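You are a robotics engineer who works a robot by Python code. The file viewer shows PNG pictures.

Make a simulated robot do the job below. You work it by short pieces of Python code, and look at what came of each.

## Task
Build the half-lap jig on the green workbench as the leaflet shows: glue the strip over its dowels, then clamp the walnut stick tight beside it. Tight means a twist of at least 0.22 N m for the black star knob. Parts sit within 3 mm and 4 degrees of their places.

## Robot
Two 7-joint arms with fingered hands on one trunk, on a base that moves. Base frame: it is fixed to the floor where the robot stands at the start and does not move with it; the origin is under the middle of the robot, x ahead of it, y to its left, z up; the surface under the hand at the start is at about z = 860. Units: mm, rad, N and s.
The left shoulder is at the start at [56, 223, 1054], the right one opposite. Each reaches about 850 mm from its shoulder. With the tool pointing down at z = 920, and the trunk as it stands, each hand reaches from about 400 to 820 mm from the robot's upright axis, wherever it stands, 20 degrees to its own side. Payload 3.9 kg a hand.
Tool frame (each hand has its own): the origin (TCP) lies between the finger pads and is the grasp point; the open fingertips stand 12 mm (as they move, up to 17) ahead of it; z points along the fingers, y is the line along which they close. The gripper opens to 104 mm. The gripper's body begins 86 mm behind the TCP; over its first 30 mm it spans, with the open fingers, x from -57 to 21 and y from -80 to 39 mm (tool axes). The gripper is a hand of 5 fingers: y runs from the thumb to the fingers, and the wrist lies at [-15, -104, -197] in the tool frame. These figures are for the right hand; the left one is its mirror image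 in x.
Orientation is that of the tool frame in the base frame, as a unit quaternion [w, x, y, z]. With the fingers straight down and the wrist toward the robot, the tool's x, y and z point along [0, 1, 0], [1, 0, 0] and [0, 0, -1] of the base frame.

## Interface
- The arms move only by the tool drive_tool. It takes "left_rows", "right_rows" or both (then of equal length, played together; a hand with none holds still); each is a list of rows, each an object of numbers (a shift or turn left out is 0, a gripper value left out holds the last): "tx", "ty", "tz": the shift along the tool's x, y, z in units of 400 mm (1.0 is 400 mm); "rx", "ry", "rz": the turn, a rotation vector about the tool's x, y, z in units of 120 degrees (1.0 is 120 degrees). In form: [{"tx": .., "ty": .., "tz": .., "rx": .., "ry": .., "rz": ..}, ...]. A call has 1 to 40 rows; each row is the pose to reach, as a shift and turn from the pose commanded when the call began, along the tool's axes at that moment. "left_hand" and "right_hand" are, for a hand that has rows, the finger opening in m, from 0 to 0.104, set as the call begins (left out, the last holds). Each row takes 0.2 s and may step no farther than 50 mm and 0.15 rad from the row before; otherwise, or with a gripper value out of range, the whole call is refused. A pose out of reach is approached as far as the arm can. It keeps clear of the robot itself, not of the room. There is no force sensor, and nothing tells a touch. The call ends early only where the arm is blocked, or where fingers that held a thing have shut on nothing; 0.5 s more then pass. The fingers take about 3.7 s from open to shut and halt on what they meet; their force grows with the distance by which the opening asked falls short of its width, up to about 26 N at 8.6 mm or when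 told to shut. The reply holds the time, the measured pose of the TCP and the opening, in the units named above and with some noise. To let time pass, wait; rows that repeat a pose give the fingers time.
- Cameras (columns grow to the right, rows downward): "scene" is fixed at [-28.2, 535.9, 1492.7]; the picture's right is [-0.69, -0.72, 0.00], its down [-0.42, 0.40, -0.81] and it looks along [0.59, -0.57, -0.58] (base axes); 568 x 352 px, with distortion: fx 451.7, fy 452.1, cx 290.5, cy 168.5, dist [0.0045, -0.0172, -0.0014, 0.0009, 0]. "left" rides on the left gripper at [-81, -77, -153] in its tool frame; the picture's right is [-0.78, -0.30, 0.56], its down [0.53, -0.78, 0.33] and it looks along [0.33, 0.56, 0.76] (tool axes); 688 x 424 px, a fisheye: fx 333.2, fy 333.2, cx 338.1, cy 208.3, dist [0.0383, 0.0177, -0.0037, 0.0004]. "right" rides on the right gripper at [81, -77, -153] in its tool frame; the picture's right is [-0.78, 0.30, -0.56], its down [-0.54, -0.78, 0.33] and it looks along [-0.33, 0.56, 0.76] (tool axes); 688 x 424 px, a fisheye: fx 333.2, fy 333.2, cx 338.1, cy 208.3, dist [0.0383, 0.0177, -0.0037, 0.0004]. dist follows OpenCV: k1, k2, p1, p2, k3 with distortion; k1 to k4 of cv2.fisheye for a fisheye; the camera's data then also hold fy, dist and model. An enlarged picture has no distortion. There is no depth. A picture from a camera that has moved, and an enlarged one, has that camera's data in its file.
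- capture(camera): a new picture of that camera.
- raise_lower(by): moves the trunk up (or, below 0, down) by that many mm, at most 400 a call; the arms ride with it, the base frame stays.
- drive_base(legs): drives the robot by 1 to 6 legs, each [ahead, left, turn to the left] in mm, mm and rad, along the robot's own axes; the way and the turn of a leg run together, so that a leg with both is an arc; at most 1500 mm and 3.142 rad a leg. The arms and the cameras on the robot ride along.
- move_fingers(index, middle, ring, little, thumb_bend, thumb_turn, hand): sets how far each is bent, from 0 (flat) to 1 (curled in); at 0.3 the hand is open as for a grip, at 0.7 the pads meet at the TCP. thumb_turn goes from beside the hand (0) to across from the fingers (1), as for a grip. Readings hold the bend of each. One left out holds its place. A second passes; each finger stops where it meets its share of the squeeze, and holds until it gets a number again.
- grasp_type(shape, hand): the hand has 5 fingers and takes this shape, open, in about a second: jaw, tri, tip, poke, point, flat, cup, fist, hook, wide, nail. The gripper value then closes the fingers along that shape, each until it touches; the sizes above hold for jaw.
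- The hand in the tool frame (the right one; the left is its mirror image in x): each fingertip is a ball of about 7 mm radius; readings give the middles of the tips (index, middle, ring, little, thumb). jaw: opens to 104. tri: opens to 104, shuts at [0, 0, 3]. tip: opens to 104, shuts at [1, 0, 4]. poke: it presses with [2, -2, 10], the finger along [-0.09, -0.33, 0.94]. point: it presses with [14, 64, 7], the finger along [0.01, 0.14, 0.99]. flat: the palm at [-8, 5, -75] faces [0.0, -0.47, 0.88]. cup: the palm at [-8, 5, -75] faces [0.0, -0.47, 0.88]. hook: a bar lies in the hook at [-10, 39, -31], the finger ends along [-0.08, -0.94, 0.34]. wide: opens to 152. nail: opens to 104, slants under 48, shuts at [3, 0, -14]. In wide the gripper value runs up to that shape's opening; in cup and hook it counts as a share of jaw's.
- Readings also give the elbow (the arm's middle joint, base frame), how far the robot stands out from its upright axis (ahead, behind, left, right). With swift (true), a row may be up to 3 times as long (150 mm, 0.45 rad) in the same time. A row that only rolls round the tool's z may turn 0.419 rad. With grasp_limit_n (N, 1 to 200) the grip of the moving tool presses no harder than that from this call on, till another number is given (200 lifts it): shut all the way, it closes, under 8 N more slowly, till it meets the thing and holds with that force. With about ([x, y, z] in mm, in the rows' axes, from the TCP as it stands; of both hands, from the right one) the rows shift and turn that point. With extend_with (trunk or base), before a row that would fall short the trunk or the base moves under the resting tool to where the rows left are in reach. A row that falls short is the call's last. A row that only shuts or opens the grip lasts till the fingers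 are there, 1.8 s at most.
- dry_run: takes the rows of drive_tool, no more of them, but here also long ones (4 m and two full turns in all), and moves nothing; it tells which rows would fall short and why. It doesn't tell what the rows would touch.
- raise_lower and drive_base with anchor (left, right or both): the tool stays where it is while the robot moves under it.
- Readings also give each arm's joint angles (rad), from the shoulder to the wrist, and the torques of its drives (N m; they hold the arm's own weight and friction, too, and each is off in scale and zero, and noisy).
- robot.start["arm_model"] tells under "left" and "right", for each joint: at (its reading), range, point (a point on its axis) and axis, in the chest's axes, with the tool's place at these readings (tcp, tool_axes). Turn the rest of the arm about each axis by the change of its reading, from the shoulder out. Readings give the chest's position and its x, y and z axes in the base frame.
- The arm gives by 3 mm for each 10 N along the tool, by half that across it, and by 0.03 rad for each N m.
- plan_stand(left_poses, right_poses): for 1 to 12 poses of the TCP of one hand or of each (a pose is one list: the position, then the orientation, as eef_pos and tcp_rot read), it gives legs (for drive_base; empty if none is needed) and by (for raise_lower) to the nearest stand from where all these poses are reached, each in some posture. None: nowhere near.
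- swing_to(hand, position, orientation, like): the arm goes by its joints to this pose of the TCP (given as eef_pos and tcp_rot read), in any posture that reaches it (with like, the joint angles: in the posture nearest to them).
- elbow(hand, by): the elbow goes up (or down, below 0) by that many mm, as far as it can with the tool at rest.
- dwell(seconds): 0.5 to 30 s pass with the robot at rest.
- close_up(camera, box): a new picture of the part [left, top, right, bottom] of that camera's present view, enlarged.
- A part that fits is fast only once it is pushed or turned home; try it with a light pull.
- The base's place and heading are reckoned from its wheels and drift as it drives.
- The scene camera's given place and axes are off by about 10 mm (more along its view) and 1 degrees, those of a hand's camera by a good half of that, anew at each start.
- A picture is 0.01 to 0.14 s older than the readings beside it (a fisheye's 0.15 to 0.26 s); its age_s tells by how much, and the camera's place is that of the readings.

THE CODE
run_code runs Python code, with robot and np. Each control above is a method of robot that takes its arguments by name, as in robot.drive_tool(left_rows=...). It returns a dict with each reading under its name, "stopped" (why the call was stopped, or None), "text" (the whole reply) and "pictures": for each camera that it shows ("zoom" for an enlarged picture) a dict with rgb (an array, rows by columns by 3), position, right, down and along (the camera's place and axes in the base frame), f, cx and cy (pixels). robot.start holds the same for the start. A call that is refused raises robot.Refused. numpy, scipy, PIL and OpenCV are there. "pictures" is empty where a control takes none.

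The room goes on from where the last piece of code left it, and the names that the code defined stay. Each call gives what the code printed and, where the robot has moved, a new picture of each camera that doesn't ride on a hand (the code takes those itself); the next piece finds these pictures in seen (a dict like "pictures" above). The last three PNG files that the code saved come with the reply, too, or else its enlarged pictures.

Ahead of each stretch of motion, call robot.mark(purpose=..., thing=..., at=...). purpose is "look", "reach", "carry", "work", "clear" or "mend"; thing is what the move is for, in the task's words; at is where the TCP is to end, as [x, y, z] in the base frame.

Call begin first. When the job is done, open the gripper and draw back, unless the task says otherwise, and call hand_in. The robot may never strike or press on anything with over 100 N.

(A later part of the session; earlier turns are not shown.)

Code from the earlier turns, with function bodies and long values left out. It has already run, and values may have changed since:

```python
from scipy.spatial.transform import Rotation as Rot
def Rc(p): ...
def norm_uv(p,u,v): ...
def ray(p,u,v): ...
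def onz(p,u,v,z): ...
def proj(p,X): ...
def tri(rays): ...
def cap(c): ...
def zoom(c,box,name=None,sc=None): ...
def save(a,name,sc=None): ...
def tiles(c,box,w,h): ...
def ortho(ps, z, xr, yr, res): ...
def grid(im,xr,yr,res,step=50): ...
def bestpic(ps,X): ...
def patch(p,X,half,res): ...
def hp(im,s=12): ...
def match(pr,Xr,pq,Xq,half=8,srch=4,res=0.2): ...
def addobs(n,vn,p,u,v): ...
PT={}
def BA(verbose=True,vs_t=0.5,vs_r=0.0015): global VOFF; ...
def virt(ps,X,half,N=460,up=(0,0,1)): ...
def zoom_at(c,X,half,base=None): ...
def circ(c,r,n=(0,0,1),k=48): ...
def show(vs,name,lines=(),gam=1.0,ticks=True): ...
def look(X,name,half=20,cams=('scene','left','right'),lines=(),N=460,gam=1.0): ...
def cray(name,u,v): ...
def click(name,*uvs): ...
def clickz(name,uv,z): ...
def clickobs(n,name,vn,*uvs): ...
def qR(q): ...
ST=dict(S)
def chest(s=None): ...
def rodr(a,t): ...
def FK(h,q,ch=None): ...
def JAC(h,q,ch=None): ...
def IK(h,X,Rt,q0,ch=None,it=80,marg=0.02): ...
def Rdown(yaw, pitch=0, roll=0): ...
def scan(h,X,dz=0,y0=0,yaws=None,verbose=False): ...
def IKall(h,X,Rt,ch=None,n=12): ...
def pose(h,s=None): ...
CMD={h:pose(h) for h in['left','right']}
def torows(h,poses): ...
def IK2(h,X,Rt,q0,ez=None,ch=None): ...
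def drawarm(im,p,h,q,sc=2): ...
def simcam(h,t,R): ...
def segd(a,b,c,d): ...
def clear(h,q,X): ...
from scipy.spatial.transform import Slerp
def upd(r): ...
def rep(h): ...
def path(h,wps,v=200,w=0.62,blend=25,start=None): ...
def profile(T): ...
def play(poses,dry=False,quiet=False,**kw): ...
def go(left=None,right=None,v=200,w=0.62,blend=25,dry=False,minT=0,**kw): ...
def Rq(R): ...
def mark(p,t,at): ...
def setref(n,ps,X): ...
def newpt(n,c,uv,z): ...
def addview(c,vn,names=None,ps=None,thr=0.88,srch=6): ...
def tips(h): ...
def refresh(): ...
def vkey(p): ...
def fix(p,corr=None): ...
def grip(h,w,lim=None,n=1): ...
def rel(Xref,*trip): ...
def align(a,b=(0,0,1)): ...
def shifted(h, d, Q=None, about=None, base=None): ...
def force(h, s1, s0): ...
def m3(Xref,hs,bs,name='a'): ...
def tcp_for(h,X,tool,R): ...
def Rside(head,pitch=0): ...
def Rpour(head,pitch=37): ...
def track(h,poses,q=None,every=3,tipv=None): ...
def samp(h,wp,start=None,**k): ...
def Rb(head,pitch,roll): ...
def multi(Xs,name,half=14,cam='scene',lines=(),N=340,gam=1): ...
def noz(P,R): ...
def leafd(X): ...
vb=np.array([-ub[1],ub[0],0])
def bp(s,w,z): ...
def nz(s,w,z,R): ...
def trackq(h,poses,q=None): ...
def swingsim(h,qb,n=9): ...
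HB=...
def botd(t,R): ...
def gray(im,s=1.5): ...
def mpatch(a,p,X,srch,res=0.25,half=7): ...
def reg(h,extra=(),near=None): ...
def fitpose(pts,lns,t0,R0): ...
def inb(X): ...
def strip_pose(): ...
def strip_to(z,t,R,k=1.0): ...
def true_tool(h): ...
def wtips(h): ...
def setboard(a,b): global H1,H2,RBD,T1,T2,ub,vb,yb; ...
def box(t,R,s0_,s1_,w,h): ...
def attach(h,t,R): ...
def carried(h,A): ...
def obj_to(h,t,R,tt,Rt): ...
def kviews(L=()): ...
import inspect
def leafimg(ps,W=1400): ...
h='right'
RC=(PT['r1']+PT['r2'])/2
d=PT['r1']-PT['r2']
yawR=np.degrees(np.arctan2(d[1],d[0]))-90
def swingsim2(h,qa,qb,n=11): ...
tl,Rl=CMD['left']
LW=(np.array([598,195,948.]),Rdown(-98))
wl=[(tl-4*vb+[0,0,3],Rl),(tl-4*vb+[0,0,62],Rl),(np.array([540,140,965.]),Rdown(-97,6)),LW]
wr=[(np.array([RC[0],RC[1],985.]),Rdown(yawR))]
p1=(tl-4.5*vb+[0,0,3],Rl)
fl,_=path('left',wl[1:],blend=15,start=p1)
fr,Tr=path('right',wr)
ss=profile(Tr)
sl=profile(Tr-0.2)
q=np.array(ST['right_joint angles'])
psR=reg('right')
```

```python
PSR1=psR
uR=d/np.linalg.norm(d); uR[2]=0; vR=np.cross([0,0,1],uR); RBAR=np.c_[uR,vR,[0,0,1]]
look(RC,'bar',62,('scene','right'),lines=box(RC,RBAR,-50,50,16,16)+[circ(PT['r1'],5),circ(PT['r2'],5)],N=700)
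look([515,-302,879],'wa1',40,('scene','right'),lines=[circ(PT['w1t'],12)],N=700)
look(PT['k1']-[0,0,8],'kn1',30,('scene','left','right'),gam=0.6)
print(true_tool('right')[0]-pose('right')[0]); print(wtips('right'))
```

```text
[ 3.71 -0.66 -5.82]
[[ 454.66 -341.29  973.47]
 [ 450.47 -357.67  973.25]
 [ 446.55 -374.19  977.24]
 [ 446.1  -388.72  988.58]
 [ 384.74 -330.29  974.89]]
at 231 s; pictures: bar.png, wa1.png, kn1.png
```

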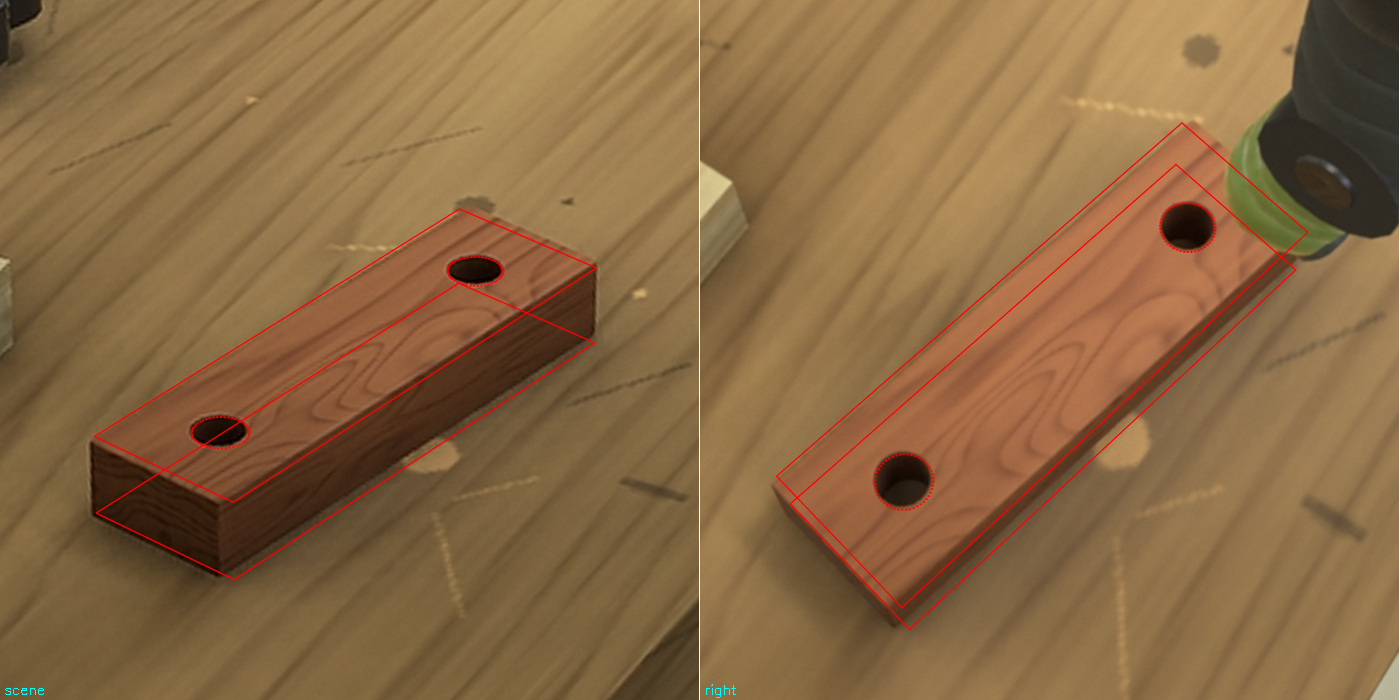

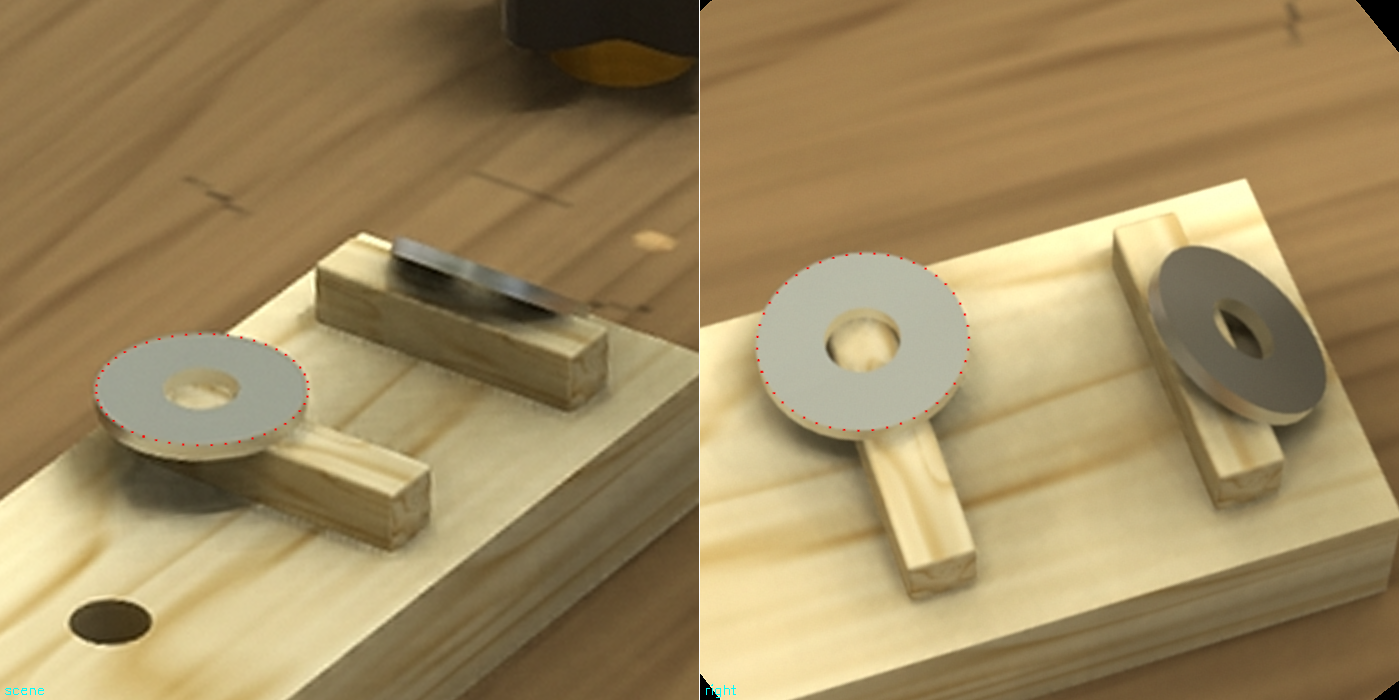

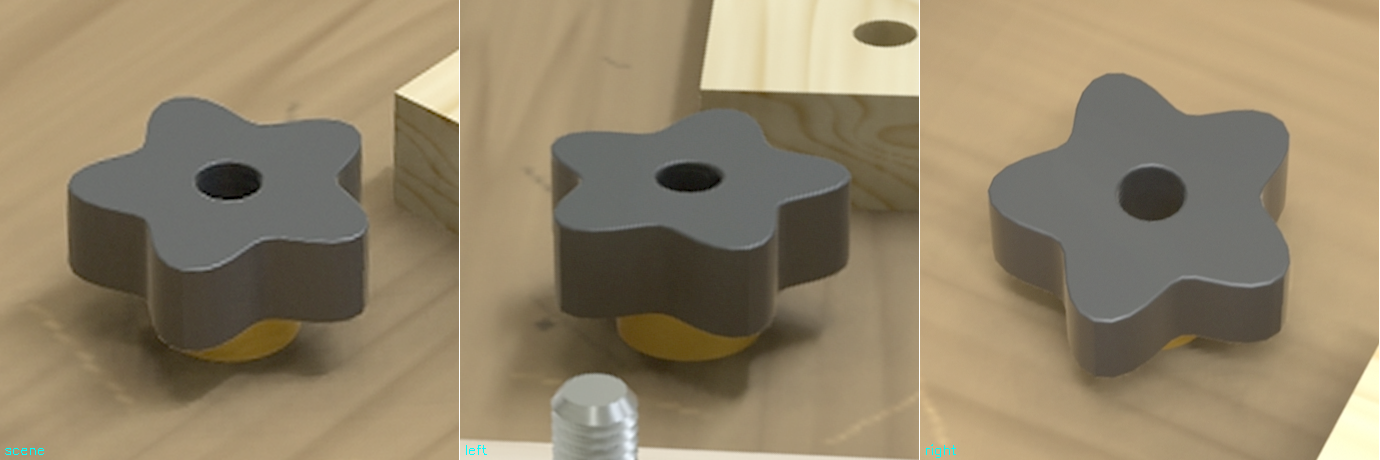

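```python
Rg=Rdown(yawR); OFFb=np.array([2.8,-0.7,-5.5])
Gb=RC-OFFb-Rg@np.array([-2.,0,0]); Gb[2]=873; print(Gb)
for z,ez in ((915,900),(915,950),(915,1000)):
    qq,e,pp=IK2('right',[Gb[0],Gb[1],z],Rg,[1.5,0.7,-1.2,1.7,1.3,-1.4,0.3],ez); print(z,qq.round(2)); swingsim2('right',q,qq,7)
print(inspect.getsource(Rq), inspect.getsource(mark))
```

```text
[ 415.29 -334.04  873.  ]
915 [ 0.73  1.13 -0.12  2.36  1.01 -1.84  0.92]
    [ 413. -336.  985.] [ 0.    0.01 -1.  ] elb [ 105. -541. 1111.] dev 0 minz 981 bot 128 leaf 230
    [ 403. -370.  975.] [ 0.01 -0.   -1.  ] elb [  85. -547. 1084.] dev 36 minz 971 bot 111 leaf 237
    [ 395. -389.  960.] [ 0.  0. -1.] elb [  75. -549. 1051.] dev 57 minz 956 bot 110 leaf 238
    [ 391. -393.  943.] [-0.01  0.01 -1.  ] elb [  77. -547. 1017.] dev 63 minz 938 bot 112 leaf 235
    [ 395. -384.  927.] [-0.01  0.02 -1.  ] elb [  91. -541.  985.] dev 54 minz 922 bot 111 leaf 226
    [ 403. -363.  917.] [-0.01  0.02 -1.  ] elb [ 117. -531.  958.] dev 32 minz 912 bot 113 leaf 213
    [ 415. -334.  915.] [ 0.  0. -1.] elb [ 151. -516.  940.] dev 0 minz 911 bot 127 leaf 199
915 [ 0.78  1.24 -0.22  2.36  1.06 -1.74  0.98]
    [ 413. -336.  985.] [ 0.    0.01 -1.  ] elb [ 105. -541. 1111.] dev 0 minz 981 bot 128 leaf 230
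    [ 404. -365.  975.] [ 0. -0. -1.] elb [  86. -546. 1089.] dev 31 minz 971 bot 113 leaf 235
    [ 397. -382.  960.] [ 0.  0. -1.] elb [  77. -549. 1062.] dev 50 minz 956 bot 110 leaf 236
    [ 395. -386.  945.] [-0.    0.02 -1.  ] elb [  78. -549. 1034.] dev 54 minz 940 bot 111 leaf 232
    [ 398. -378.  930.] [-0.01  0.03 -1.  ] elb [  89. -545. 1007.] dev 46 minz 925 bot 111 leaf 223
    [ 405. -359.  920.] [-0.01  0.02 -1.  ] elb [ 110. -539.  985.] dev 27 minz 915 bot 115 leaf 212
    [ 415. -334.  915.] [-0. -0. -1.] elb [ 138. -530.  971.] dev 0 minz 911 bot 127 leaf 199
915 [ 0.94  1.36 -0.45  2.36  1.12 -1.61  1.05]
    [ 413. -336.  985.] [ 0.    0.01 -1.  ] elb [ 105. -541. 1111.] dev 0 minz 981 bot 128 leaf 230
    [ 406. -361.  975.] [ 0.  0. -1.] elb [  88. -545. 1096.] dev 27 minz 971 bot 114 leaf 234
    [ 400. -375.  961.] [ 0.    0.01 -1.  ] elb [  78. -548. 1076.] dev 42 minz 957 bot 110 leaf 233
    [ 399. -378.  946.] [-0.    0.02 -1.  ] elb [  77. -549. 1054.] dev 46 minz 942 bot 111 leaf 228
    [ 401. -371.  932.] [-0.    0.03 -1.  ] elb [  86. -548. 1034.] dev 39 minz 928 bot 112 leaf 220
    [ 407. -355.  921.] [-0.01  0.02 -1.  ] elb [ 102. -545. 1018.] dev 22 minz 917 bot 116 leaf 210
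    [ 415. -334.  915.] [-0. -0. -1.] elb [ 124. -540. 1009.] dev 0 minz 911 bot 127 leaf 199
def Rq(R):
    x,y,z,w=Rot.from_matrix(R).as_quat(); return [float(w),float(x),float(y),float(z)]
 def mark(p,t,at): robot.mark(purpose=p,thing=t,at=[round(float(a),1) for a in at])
at 231 s; pictures: none, as the robot has not moved
```

```python
qq,e,pp=IK2('right',[Gb[0],Gb[1],912],Rg,[1.5,0.7,-1.2,1.7,1.3,-1.4,0.3],950)
mark('reach','clamp bar',Gb)
X=np.array([Gb[0],Gb[1],912.])
r=upd(robot.swing_to(hand='right',position=[float(a) for a in X],orientation=Rq(Rg),like=[float(a) for a in qq])); CMD['right']=(X,Rg); print(r['stopped']); rep('right')
psR=reg('right'); print(true_tool('right')[0]-pose('right')[0]); print((wtips('right')-RC)@RBAR)
look(RC+[0,0,15],'bar',62,('scene','right'),lines=box(RC,RBAR,-52,52,15,16)+[x for x in wtips('right')],N=600)
```

```text
None
t=233.9 right [ 415.  -333.4  910.5] err [-0.29  0.64 -1.5 ] [-0.23  0.11 -0.18] open 53.9 q [ 0.77  1.22 -0.23  2.36  1.04 -1.75  0.99] elbow [139.8, -528.9, 970.1]
right marks 46 good 37 med 0.08 [-0.18 -0.47  0.12] [ 1.77 -2.53  1.23] span [ 367. -566.] [ 685. -101.]
[ 2.38 -1.85 -5.14]
[[  6.82 -34.32  31.43]
 [-10.08 -34.15  31.49]
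 [-26.99 -34.32  35.75]
 [-41.03 -37.45  47.3 ]
 [  0.88  36.19  33.61]]
at 234 s; pictures: scene, bar.png
```

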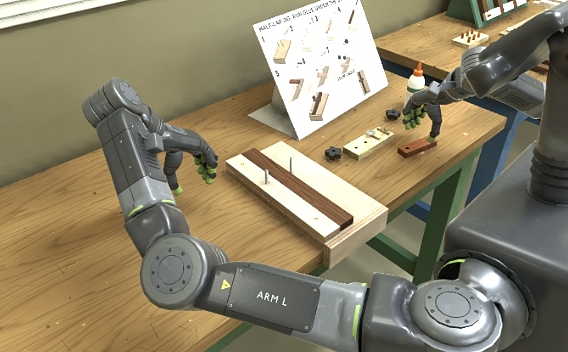

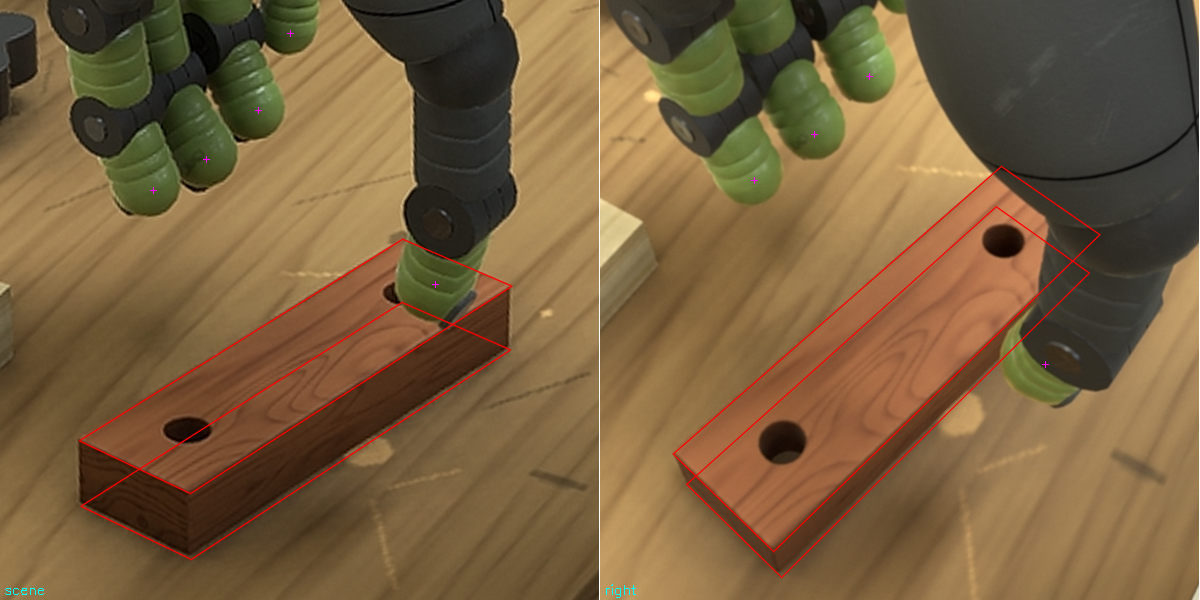

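```python
G=np.array([Gb[0],Gb[1],875.0])-1.0*vR+0.5*uR
go(right=[(G,Rg)],v=110,right_hand=0.042)
print((wtips('right')-RC)@RBAR)
grip('right',0.0,14)
psR=reg('right'); print((wtips('right')-RC)@RBAR)
look(RC,'bar',62,('scene','right'),lines=box(RC,RBAR,-52,52,15,16)+[x for x in wtips('right')],N=600)
```

```text
t=235.0 right [ 415.9 -333.9  874.2] err [-0.48 -0.12 -0.8 ] [-0.14  0.18 -0.18] open 38.9 q [ 0.62  1.25 -0.23  2.38  0.96 -1.64  1.01] elbow [121.8, -528.6, 964.9]
[[  6.99 -24.87  -5.19]
 [-10.52 -26.61  -4.34]
 [-28.   -26.67  -0.48]
 [-41.87 -28.15  11.56]
 [  0.86  27.45  -3.94]]
t=236.5 right [ 415.9 -334.   874.5] err [-0.48 -0.22 -0.5 ] [-0.23  0.11 -0.18] open 23.0 q [ 0.62  1.25 -0.23  2.38  0.96 -1.64  1.01] elbow [121.8, -528.6, 964.9]
[[4.8, 18.8, 4.5], [-11.0, 18.7, 3.6], [-28.3, 16.7, 1.2], [-42.3, 14.7, -11.9], [0.4, -22.0, 2.8]] [0.6, 0.61, 0.63, 0.66, 0.6, 1.0]
right marks 40 good 35 med 0.08 [ 0.12 -0.01  0.08] [-0.22 -1.91  0.45] span [ 371. -566.] [ 662. -101.]
[[  6.4  -19.11  -4.4 ]
 [ -9.4  -18.96  -3.46]
 [-26.69 -16.9   -1.01]
 [-40.64 -14.84  12.13]
 [  2.13  21.71  -2.73]]
at 236 s; pictures: scene, bar.png
```

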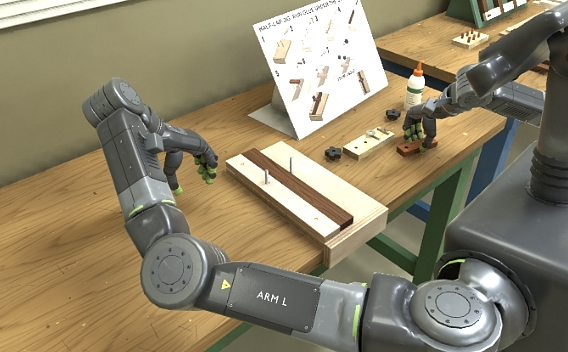

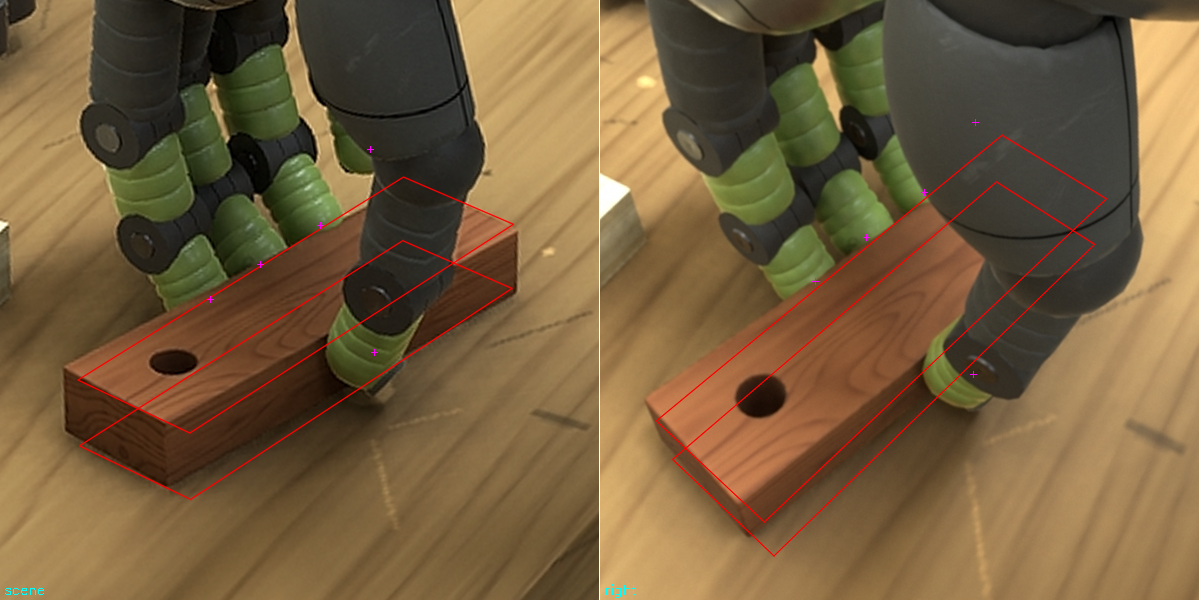

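```python
n='bar'
pts=[((52,-15,0),n,(64,367)),((52,15,0),n,(167,418)),((52,15,-16),n,(168,485)),((52,-15,-16),n,(66,433)),((-52,15,0),n,(518,230)),((-52,15,-16),n,(517,293)),((35,0,0),n,(173,362)),((52,-15,0),n,(646,401)),((52,15,0),n,(741,503)),((35,0,0),n,(761,395)),((52,15,-16),n,(749,537))]
tb_,Rb_=fitpose(pts,[],RC,RBAR); print(tb_,Rot.from_matrix(Rb_).as_euler('ZYX',degrees=True))
ABAR=attach('right',tb_,Rb_)
T1=bp(150.15,-0.05,52.1);T2=bp(150.15,-70.1,52.1)
reg('left')
look(T1,'t1',10,('scene','left'),lines=[circ(T1,2.75),circ(T1-[0,0,1.3],4)],N=400)
look(T2,'t2',10,('scene','left'),lines=[circ(T2,2.75),circ(T2-[0,0,1.3],4)],N=400)
```

```text
res [0.3 0.2 0.4 0.1 0.3 0.3 0.4 0.6 0.3 0.3 0.8]
[ 419.14 -337.21  869.81] [72.51 -0.75  2.  ]
left marks 40 good 36 med 0.14 [0.03 0.06 0.01] [-0.21  0.66  1.59] span [ 396. -250.] [884. 410.]
at 236 s; pictures: t1.png, t2.png
```

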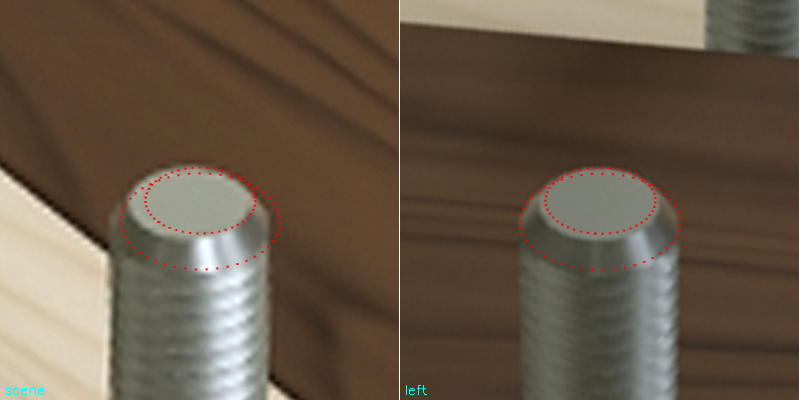

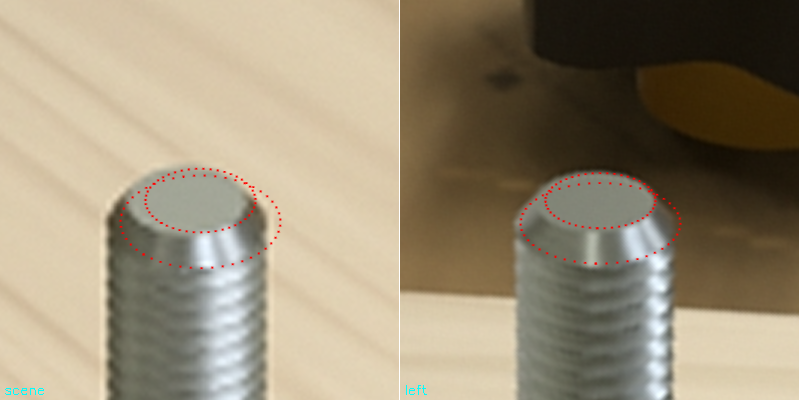

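```python
T1,e=click('t1',(190,203),(599,203)); print(T1,e)
T2,e=click('t2',(187,200),(596,200)); print(T2,e)
T1=np.array([548.9,47.5,923.7]); T2=np.array([544.65,-22.35,923.7])
TC=(T1+T2)/2; uT=(T1-T2)/np.linalg.norm(T1-T2); RT=np.c_[uT,np.cross([0,0,1],uT),[0,0,1]]
Rb0=Rot.from_euler('ZYX',[72.5,-0.4,1.2],degrees=True).as_matrix()
tgt=obj_to('right',tb_,Rb0,TC+[0,0,16+9],RT); print(tgt[0])
t0,R0=CMD['right']
wp=[(t0+[3,0,28],R0),(np.array([462,-255,952.]),Slerp([0,1],Rot.from_matrix([R0,tgt[1]]))(0.3).as_matrix()),(tgt[0]+[-12,-45,10],tgt[1]),tgt]
track('right',samp('right',wp,v=190))
```

```text
[548.67  47.71 923.93] [0.06452460543597226, 0.06452460543585167]
[544.51 -22.09 924.09] [0.054453032773323, 0.054453032773424864]
[543.82  15.29 953.83]
0 [ 419. -333.  895.] [ 0.75  1.31 -0.32  2.36  1.03 -1.61  1.03] 0.0 elb [ 125. -536.  988.] wr [ 314. -323. 1092.] cam [ 365. -236. 1048.] 
3 [ 462. -251.  950.] [ 1.48  1.04 -0.91  2.23  1.09 -1.78  1.14] 0.0 elb [ 235. -496. 1019.] wr [ 356. -249. 1147.] cam [ 401. -157. 1103.] 
6 [ 496. -144.  958.] [ 1.84  0.76 -1.35  2.09  1.13 -1.66  1.33] 0.0 elb [ 307. -433. 1085.] wr [ 389. -150. 1154.] cam [ 426.  -55. 1109.] 
9 [530. -36. 963.] [ 1.99  0.45 -1.54  1.84  1.17 -1.53  1.39] 0.0 elb [ 353. -344. 1131.] wr [ 421.  -50. 1158.] cam [ 451.   47. 1114.] 
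11 [544.  15. 954.] [ 2.01  0.29 -1.59  1.69  1.18 -1.49  1.42] 0.0 elb [ 367. -294. 1138.] wr [ 435.    1. 1149.] cam [ 465.   98. 1105.]
at 236 s; pictures: none, as the robot has not moved
```

```python
mark('carry','clamp bar',tgt[0]-[0,0,43])
go(right=wp,v=190)
reg('right'); tb_,Rb_=carried('right',ABAR); print(tb_-TC,Rot.from_matrix(RT.T@Rb_).as_euler('ZYX',degrees=True))
def barlines(t,R): return box(t,R,-52,52,15,16)+[circ(t+R@[35,0,0],4.7,R[:,2]),circ(t+R@[-35,0,0],4.7,R[:,2])]
look(TC+[0,0,12],'bar',62,lines=barlines(tb_,Rb_)+[T1,T2],N=620)
```

```text
t=240.0 right [543.7  17.1 953.4] err [-0.12  1.81 -0.43] [ 0.07 -0.04  0.1 ] open 22.7 q [ 1.75  0.25 -1.27  1.7   0.95 -1.74  1.29] elbow [378.0, -287.4, 1062.5]
right marks 49 good 45 med 0.08 [-0.02 -0.02  0.13] [-1.7  -0.26 -0.62] span [ 371. -435.] [892. 262.]
[-3.15  1.27 24.42] [ 0.22 -0.73  0.73]
at 240 s; pictures: scene, bar.png
```

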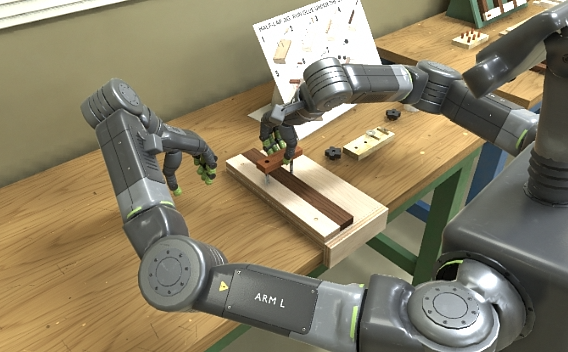

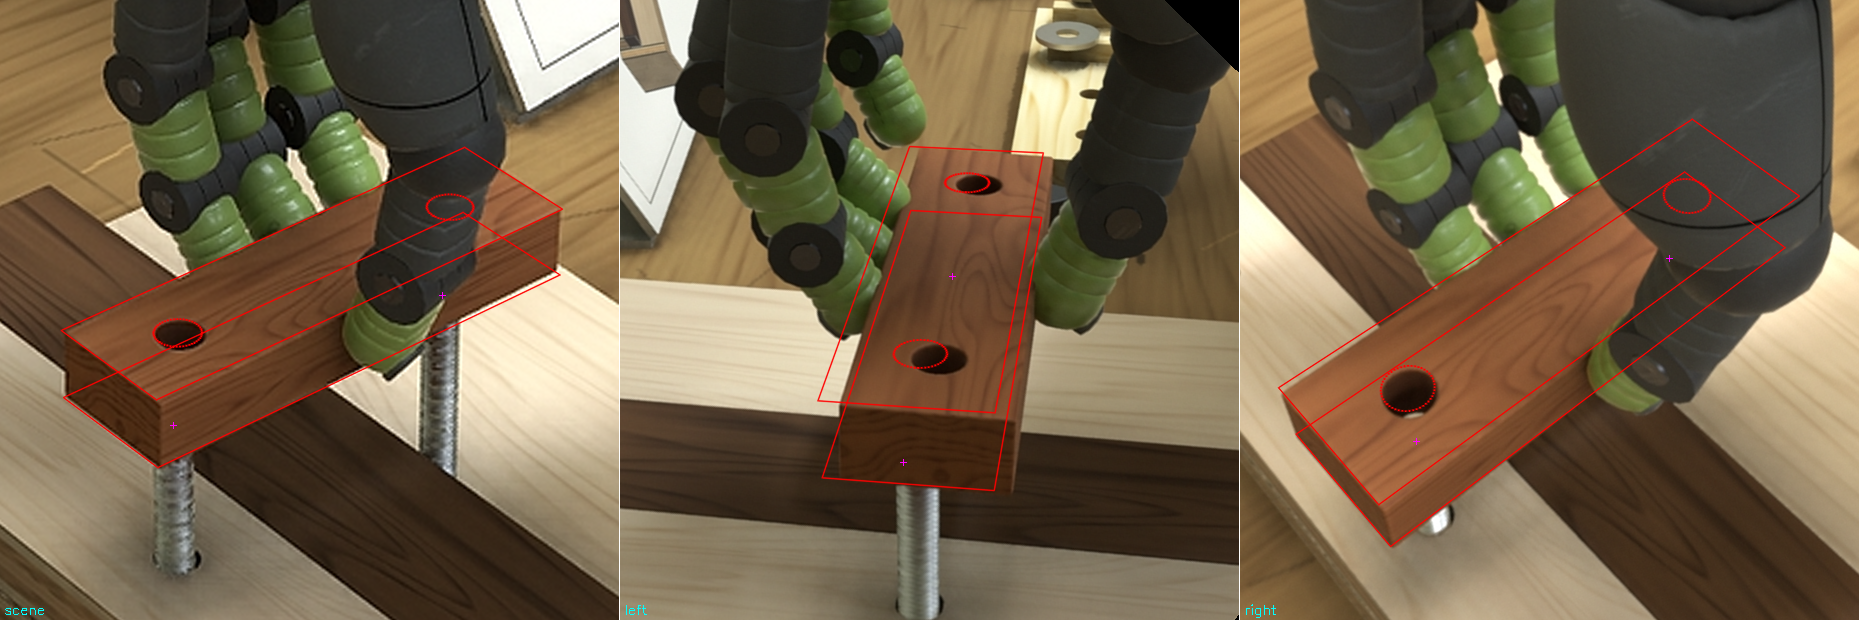

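```python
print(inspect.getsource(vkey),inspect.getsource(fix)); rep('left'); print(ST['chest position'],ST['robot x, y, heading'])
reg('left')
look(TC+[0,0,12],'bar',62,lines=barlines(tb_,Rb_)+[T1,T2],N=620)
```

```text
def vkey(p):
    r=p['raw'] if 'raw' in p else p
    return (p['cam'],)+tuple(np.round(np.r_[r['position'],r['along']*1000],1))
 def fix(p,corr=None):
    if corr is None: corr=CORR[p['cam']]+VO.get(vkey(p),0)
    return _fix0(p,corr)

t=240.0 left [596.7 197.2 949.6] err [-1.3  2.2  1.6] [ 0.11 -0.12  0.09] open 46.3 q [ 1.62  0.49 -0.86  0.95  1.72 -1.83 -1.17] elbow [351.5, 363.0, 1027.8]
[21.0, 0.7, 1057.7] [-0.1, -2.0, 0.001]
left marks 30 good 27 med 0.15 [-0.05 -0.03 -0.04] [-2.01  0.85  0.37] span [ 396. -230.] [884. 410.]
at 240 s; pictures: bar.png
```

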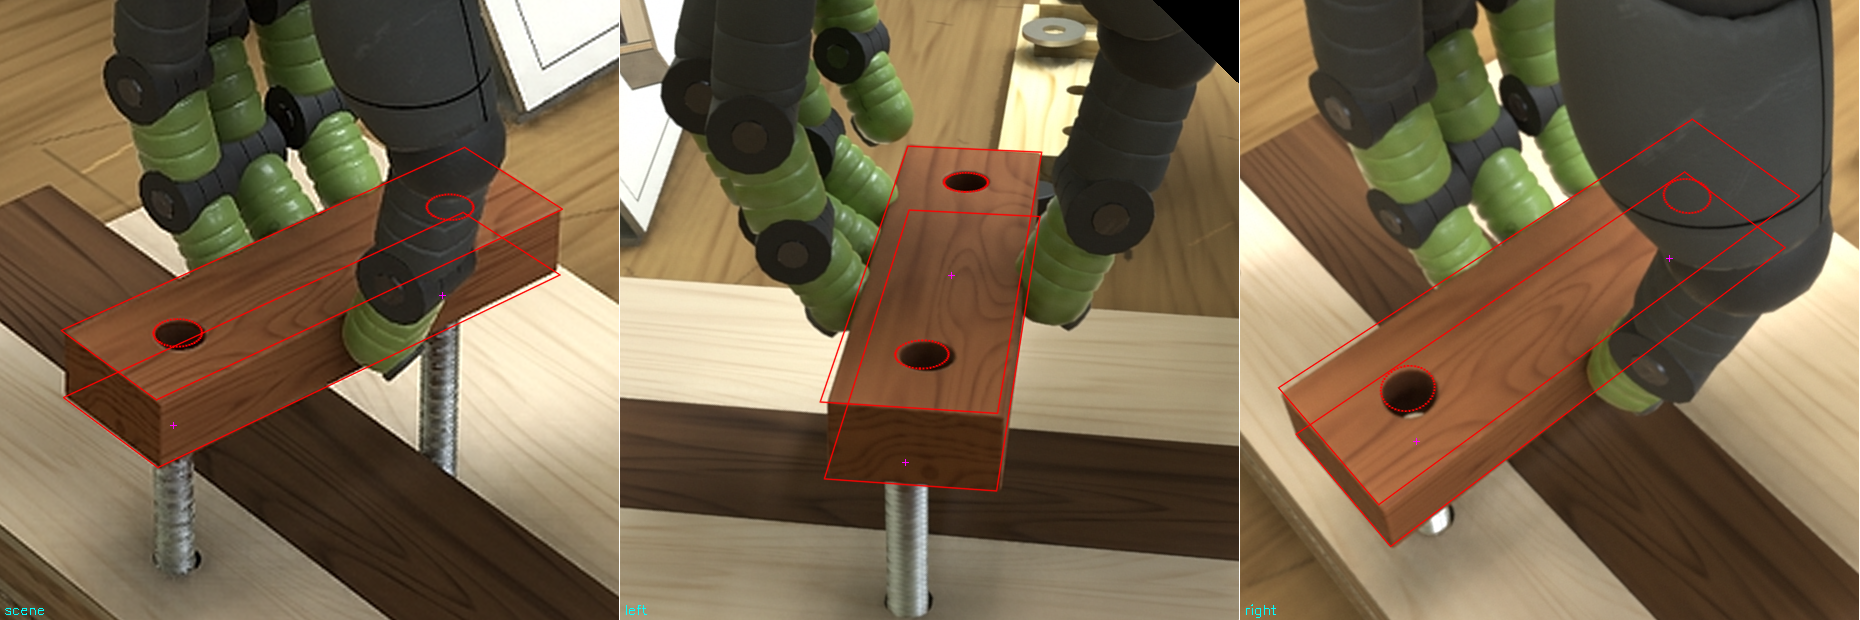

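```python
n='bar'
pts=[((52,-15,0),n,(66,333)),((52,15,0),n,(161,402)),((52,15,-16),n,(162,468)),((52,-15,-16),n,(67,398)),((-52,15,0),n,(558,209)),((-52,15,-16),n,(557,272)),((35,0,0),n,(180,335)),
((52,-15,0),n,(828,403)),((52,15,0),n,(1002,416)),((52,15,-16),n,(1000,491)),((52,-15,-16),n,(829,479)),((35,0,0),n,(927,356)),((-35,0,0),n,(966,182)),((35,0,0),n,(927,356)),((-35,0,0),n,(966,182)),((-52,15,0),n,(1040,154)),((-52,-15,0),n,(908,147)),
((52,-15,0),n,(1281,392)),((35,0,0),n,(1409,394)),((52,15,-16),n,(1392,547))]
tb_,Rb_=fitpose(pts,[],tb_,Rb_); ABAR=attach('right',tb_,Rb_)
def barerr():
    print('ang',Rot.from_matrix(RT.T@Rb_).as_euler('ZYX',degrees=True),'h1',tb_+Rb_@[35,0,-16]-T1,'h2',tb_+Rb_@[-35,0,-16]-T2)
barerr()
tgt=obj_to('right',tb_,Rb_,TC+[-0.1,0.1,16+2.2],RT); print(tgt[0]-CMD['right'][0])
go(right=[tgt],v=25)
reg('right');reg('left'); tb_,Rb_=carried('right',ABAR); barerr()
look(TC+[0,0,8],'bar',62,lines=barlines(tb_,Rb_)+[T1,T2],N=620)
```

```text
res [0.5 0.3 0.5 0.5 0.8 0.6 0.  0.4 0.4 0.3 0.  0.2 0.1 0.2 0.1 0.3 0.5 0.1 0.5 0.6]
ang [ 0.96 -0.74 -0.09] h1 [-4.15  1.54  8.73] h2 [-2.97  1.47  7.83]
[ 3.52 -1.22 -6.1 ]
t=241.1 right [545.6  14.5 947.5] err [-1.74  0.43 -0.23] [-0.08  0.06  0.24] open 22.5 q [ 1.75  0.24 -1.28  1.68  0.94 -1.74  1.29] elbow [379.8, -279.4, 1062.4]
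right marks 50 good 47 med 0.08 [-0.01 -0.01  0.03] [-0.86 -0.2  -0.95] span [ 371. -435.] [892. 262.]
left marks 31 good 30 med 0.17 [-0.05 -0.03 -0.04] [-1.96  0.95  0.47] span [ 396. -238.] [884. 410.]
ang [0.22 0.29 0.11] h1 [-0.05 -0.58  2.99] h2 [ 0.22 -0.62  3.34]
at 241 s; pictures: scene, bar.png
```

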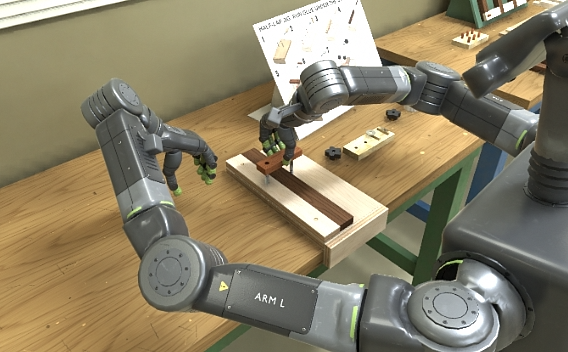

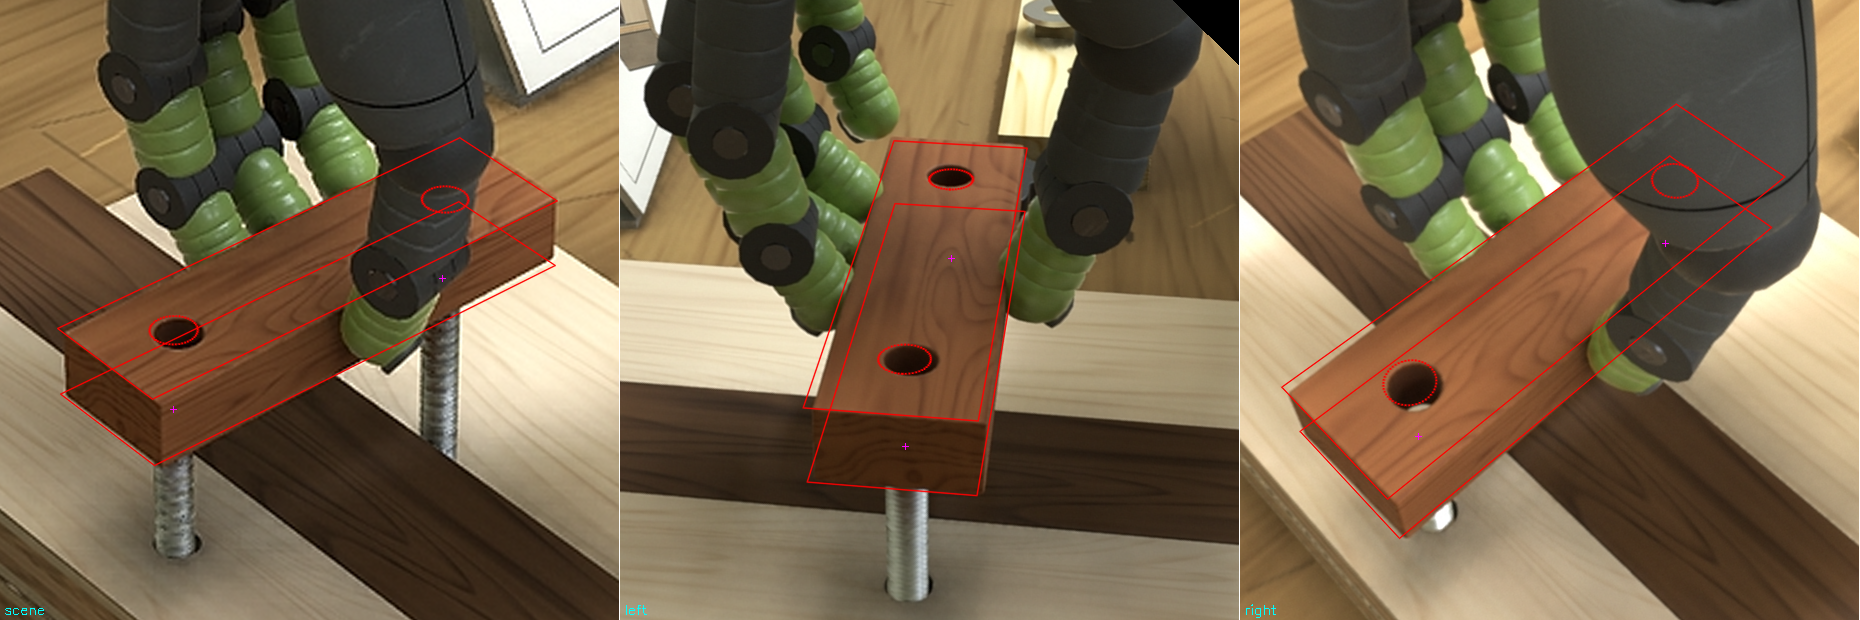

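```python
s0=dict(ST)
Qz=lambda a: Rot.from_euler('z',a,degrees=True).as_matrix()
a=shifted('right',[0.3,0.5,-1.8],Qz(-0.9),tb_)
play({'right':[a,(a[0]-[0,0,2.5],a[1]),(a[0]-[0,0,5],a[1]),(a[0]-[0,0,7.5],a[1])]})
print(force('right',ST,s0))
reg('right');reg('left'); tb_,Rb_=carried('right',ABAR); barerr()
look(TC+[0,0,4],'bar',62,lines=barlines(tb_,Rb_)+[T1,T2],N=620)
```

```text
t=242.2 right [547.3  14.7 938.8] err [-0.34  0.11  0.37] [-0.15  0.14  0.17] open 21.9 q [ 1.73  0.23 -1.29  1.68  0.92 -1.74  1.31] elbow [382.2, -281.2, 1051.7]
[ 0.52  0.53 -0.86]
right marks 49 good 46 med 0.09 [-0.    0.01  0.12] [ 1.05 -1.75 -3.3 ] span [ 371. -435.] [892. 340.]
left marks 30 good 28 med 0.18 [-0.06 -0.04 -0.03] [-1.96  0.77  0.34] span [ 396. -238.] [884. 410.]
ang [-0.76  0.29  0.13] h1 [ 1.16 -0.18 -4.56] h2 [ 0.23 -0.13 -4.2 ]
at 242 s; pictures: scene, bar.png
```

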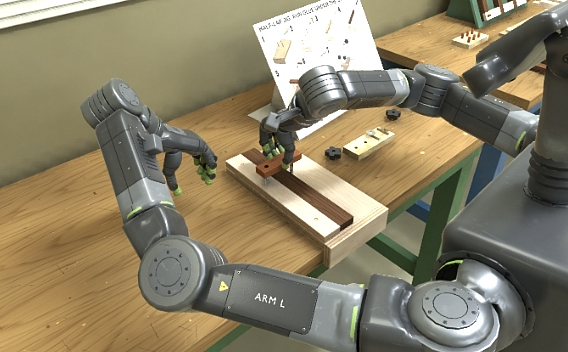

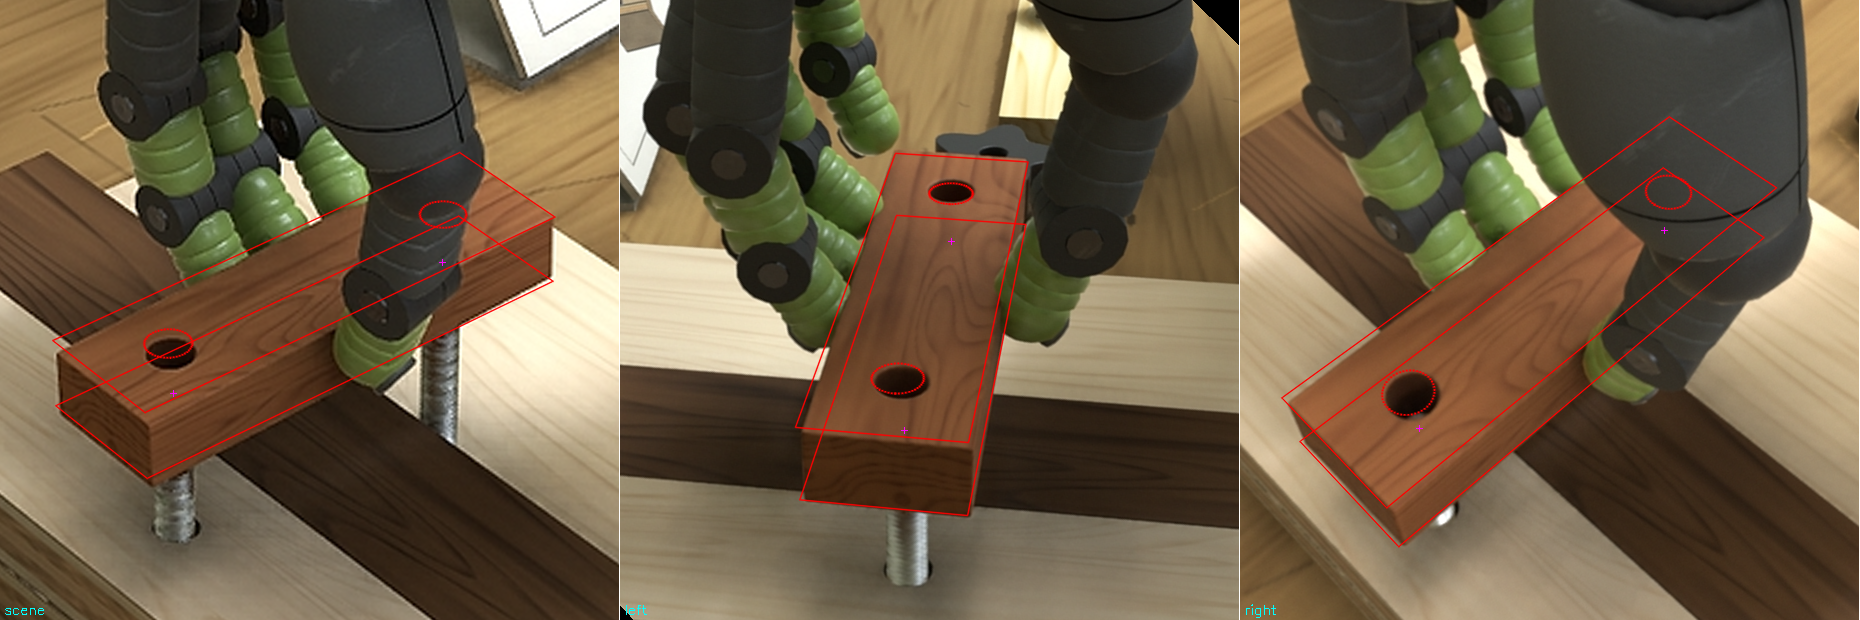

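```python
s0=dict(ST)
go(right=[shifted('right',[-0.4,0,-29.3])],v=28)
print(force('right',ST,s0))
reg('right');reg('left'); tb_,Rb_=carried('right',ABAR); barerr()
tS=TC.copy(); tS[2]=905.6
look(TC+[0,0,-18],'bar',62,lines=barlines(tS,RT)+[T1,T2],N=620)
```

```text
t=243.9 right [548.2  15.6 911.7] err [0.96 1.01 2.57] [-0.15 -0.03  0.17] open 20.8 q [ 1.68  0.24 -1.32  1.7   0.87 -1.71  1.32] elbow [379.5, -280.6, 1037.3]
[-1.55 -0.37  4.61]
right marks 49 good 48 med 0.07 [-0.04 -0.02  0.05] [-0.94 -1.8  -1.76] span [ 367. -494.] [892. 262.]
left marks 31 good 29 med 0.17 [-0.06 -0.01 -0.04] [-2.2   0.86  0.69] span [ 396. -238.] [884. 410.]
ang [-0.73  0.25  0.1 ] h1 [  1.62  -0.03 -33.14] h2 [  0.73   0.01 -32.83]
at 244 s; pictures: scene, bar.png
```

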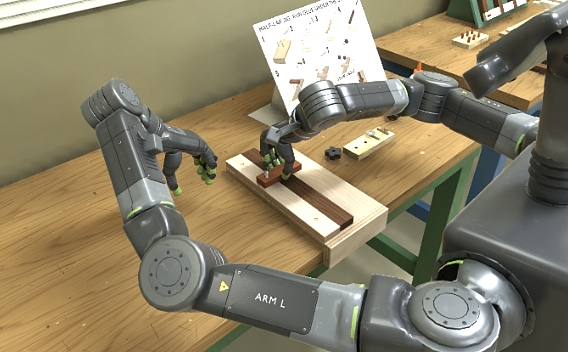

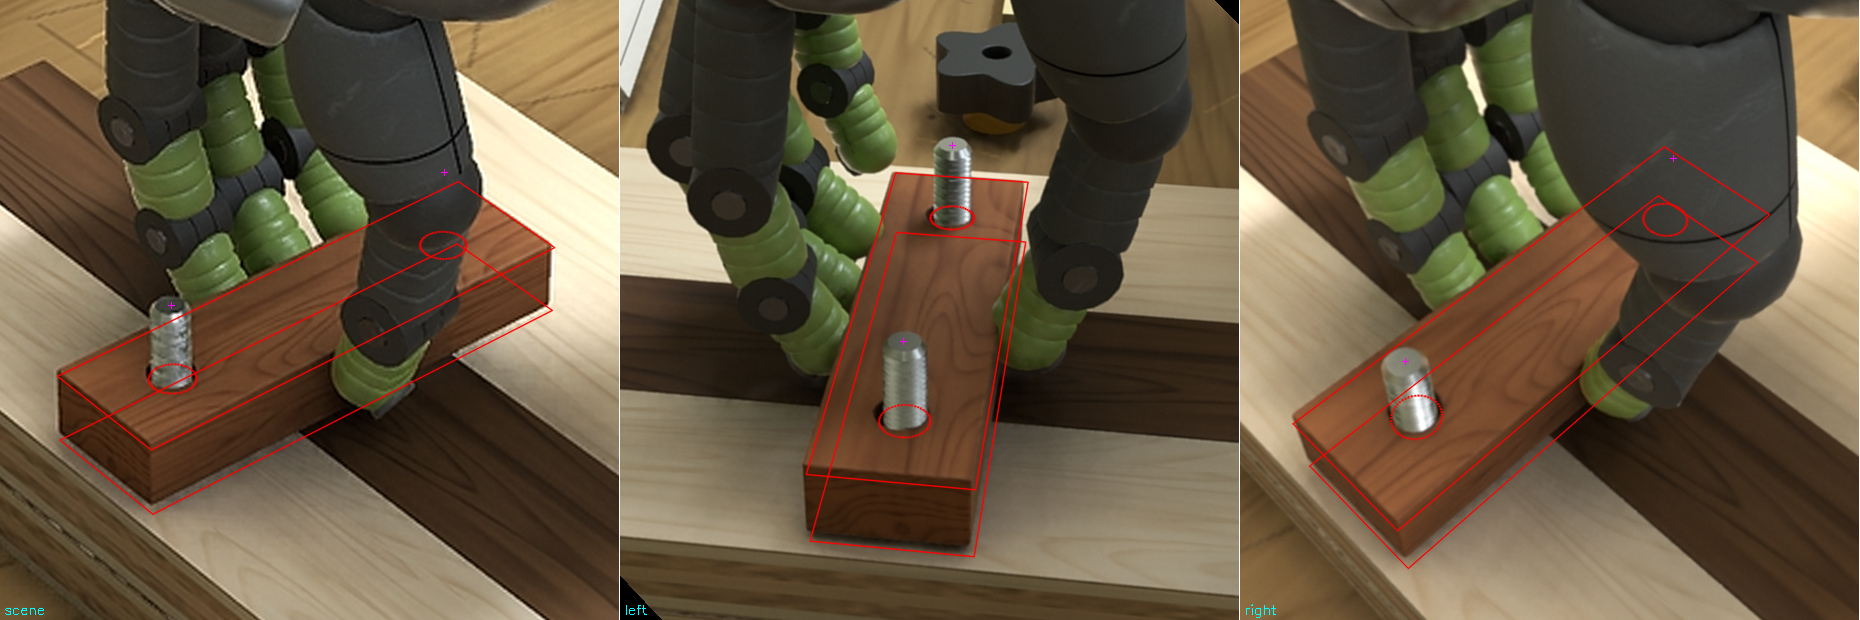

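```python
W=wtips('right')
look((W[0]+W[4])/2+[0,0,8],'ft',42,('left',),N=1000,gam=0.7,lines=[W[0],W[4]])
n='wa1'
print('rib1 near top corners',click(n,(391,497),(906,569)),click(n,(432,466),(975,552)))
print('rib2 near top corners',click(n,(574,359),(1215,478)),click(n,(609,330),(1282,461)))
print('rib2 far top corners',click(n,(316,264),(1113,230)),click(n,(357,234),(1177,212)))
print('rib2 near bottom',click(n,(572,411),(1217,506)))
print('holder',clickz(n,(1246,180),871.7),clickz(n,(1399,519),871.7),clickz(n,(701,325),871.7))
```

```text
rib1 near top corners (array([ 493.78, -277.26,  879.51]), [0.0024614813764133017, 0.002461481376386401]) (array([ 493.09, -284.92,  879.72]), [0.09802058373394798, 0.09802058373386437])
rib2 near top corners (array([ 491.94, -312.9 ,  879.91]), [0.25906256049541126, 0.25906256049530507]) (array([ 491.74, -320.72,  879.68]), [0.01838583070204477, 0.018385830702187828])
rib2 far top corners (array([ 527.63, -314.64,  879.92]), [0.1065810363003111, 0.10658103630012004]) (array([ 527.12, -322.56,  880.18]), [0.03805949986736338, 0.03805949986738437])
rib2 near bottom (array([ 492.57, -313.79,  872.22]), [0.18053133627497694, 0.18053133627497234])
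holder [ 534.12 -334.93  871.7 ] [ 484.18 -332.46  871.7 ] [ 537.35 -266.35  871.7 ]
at 244 s; pictures: ft.png
```

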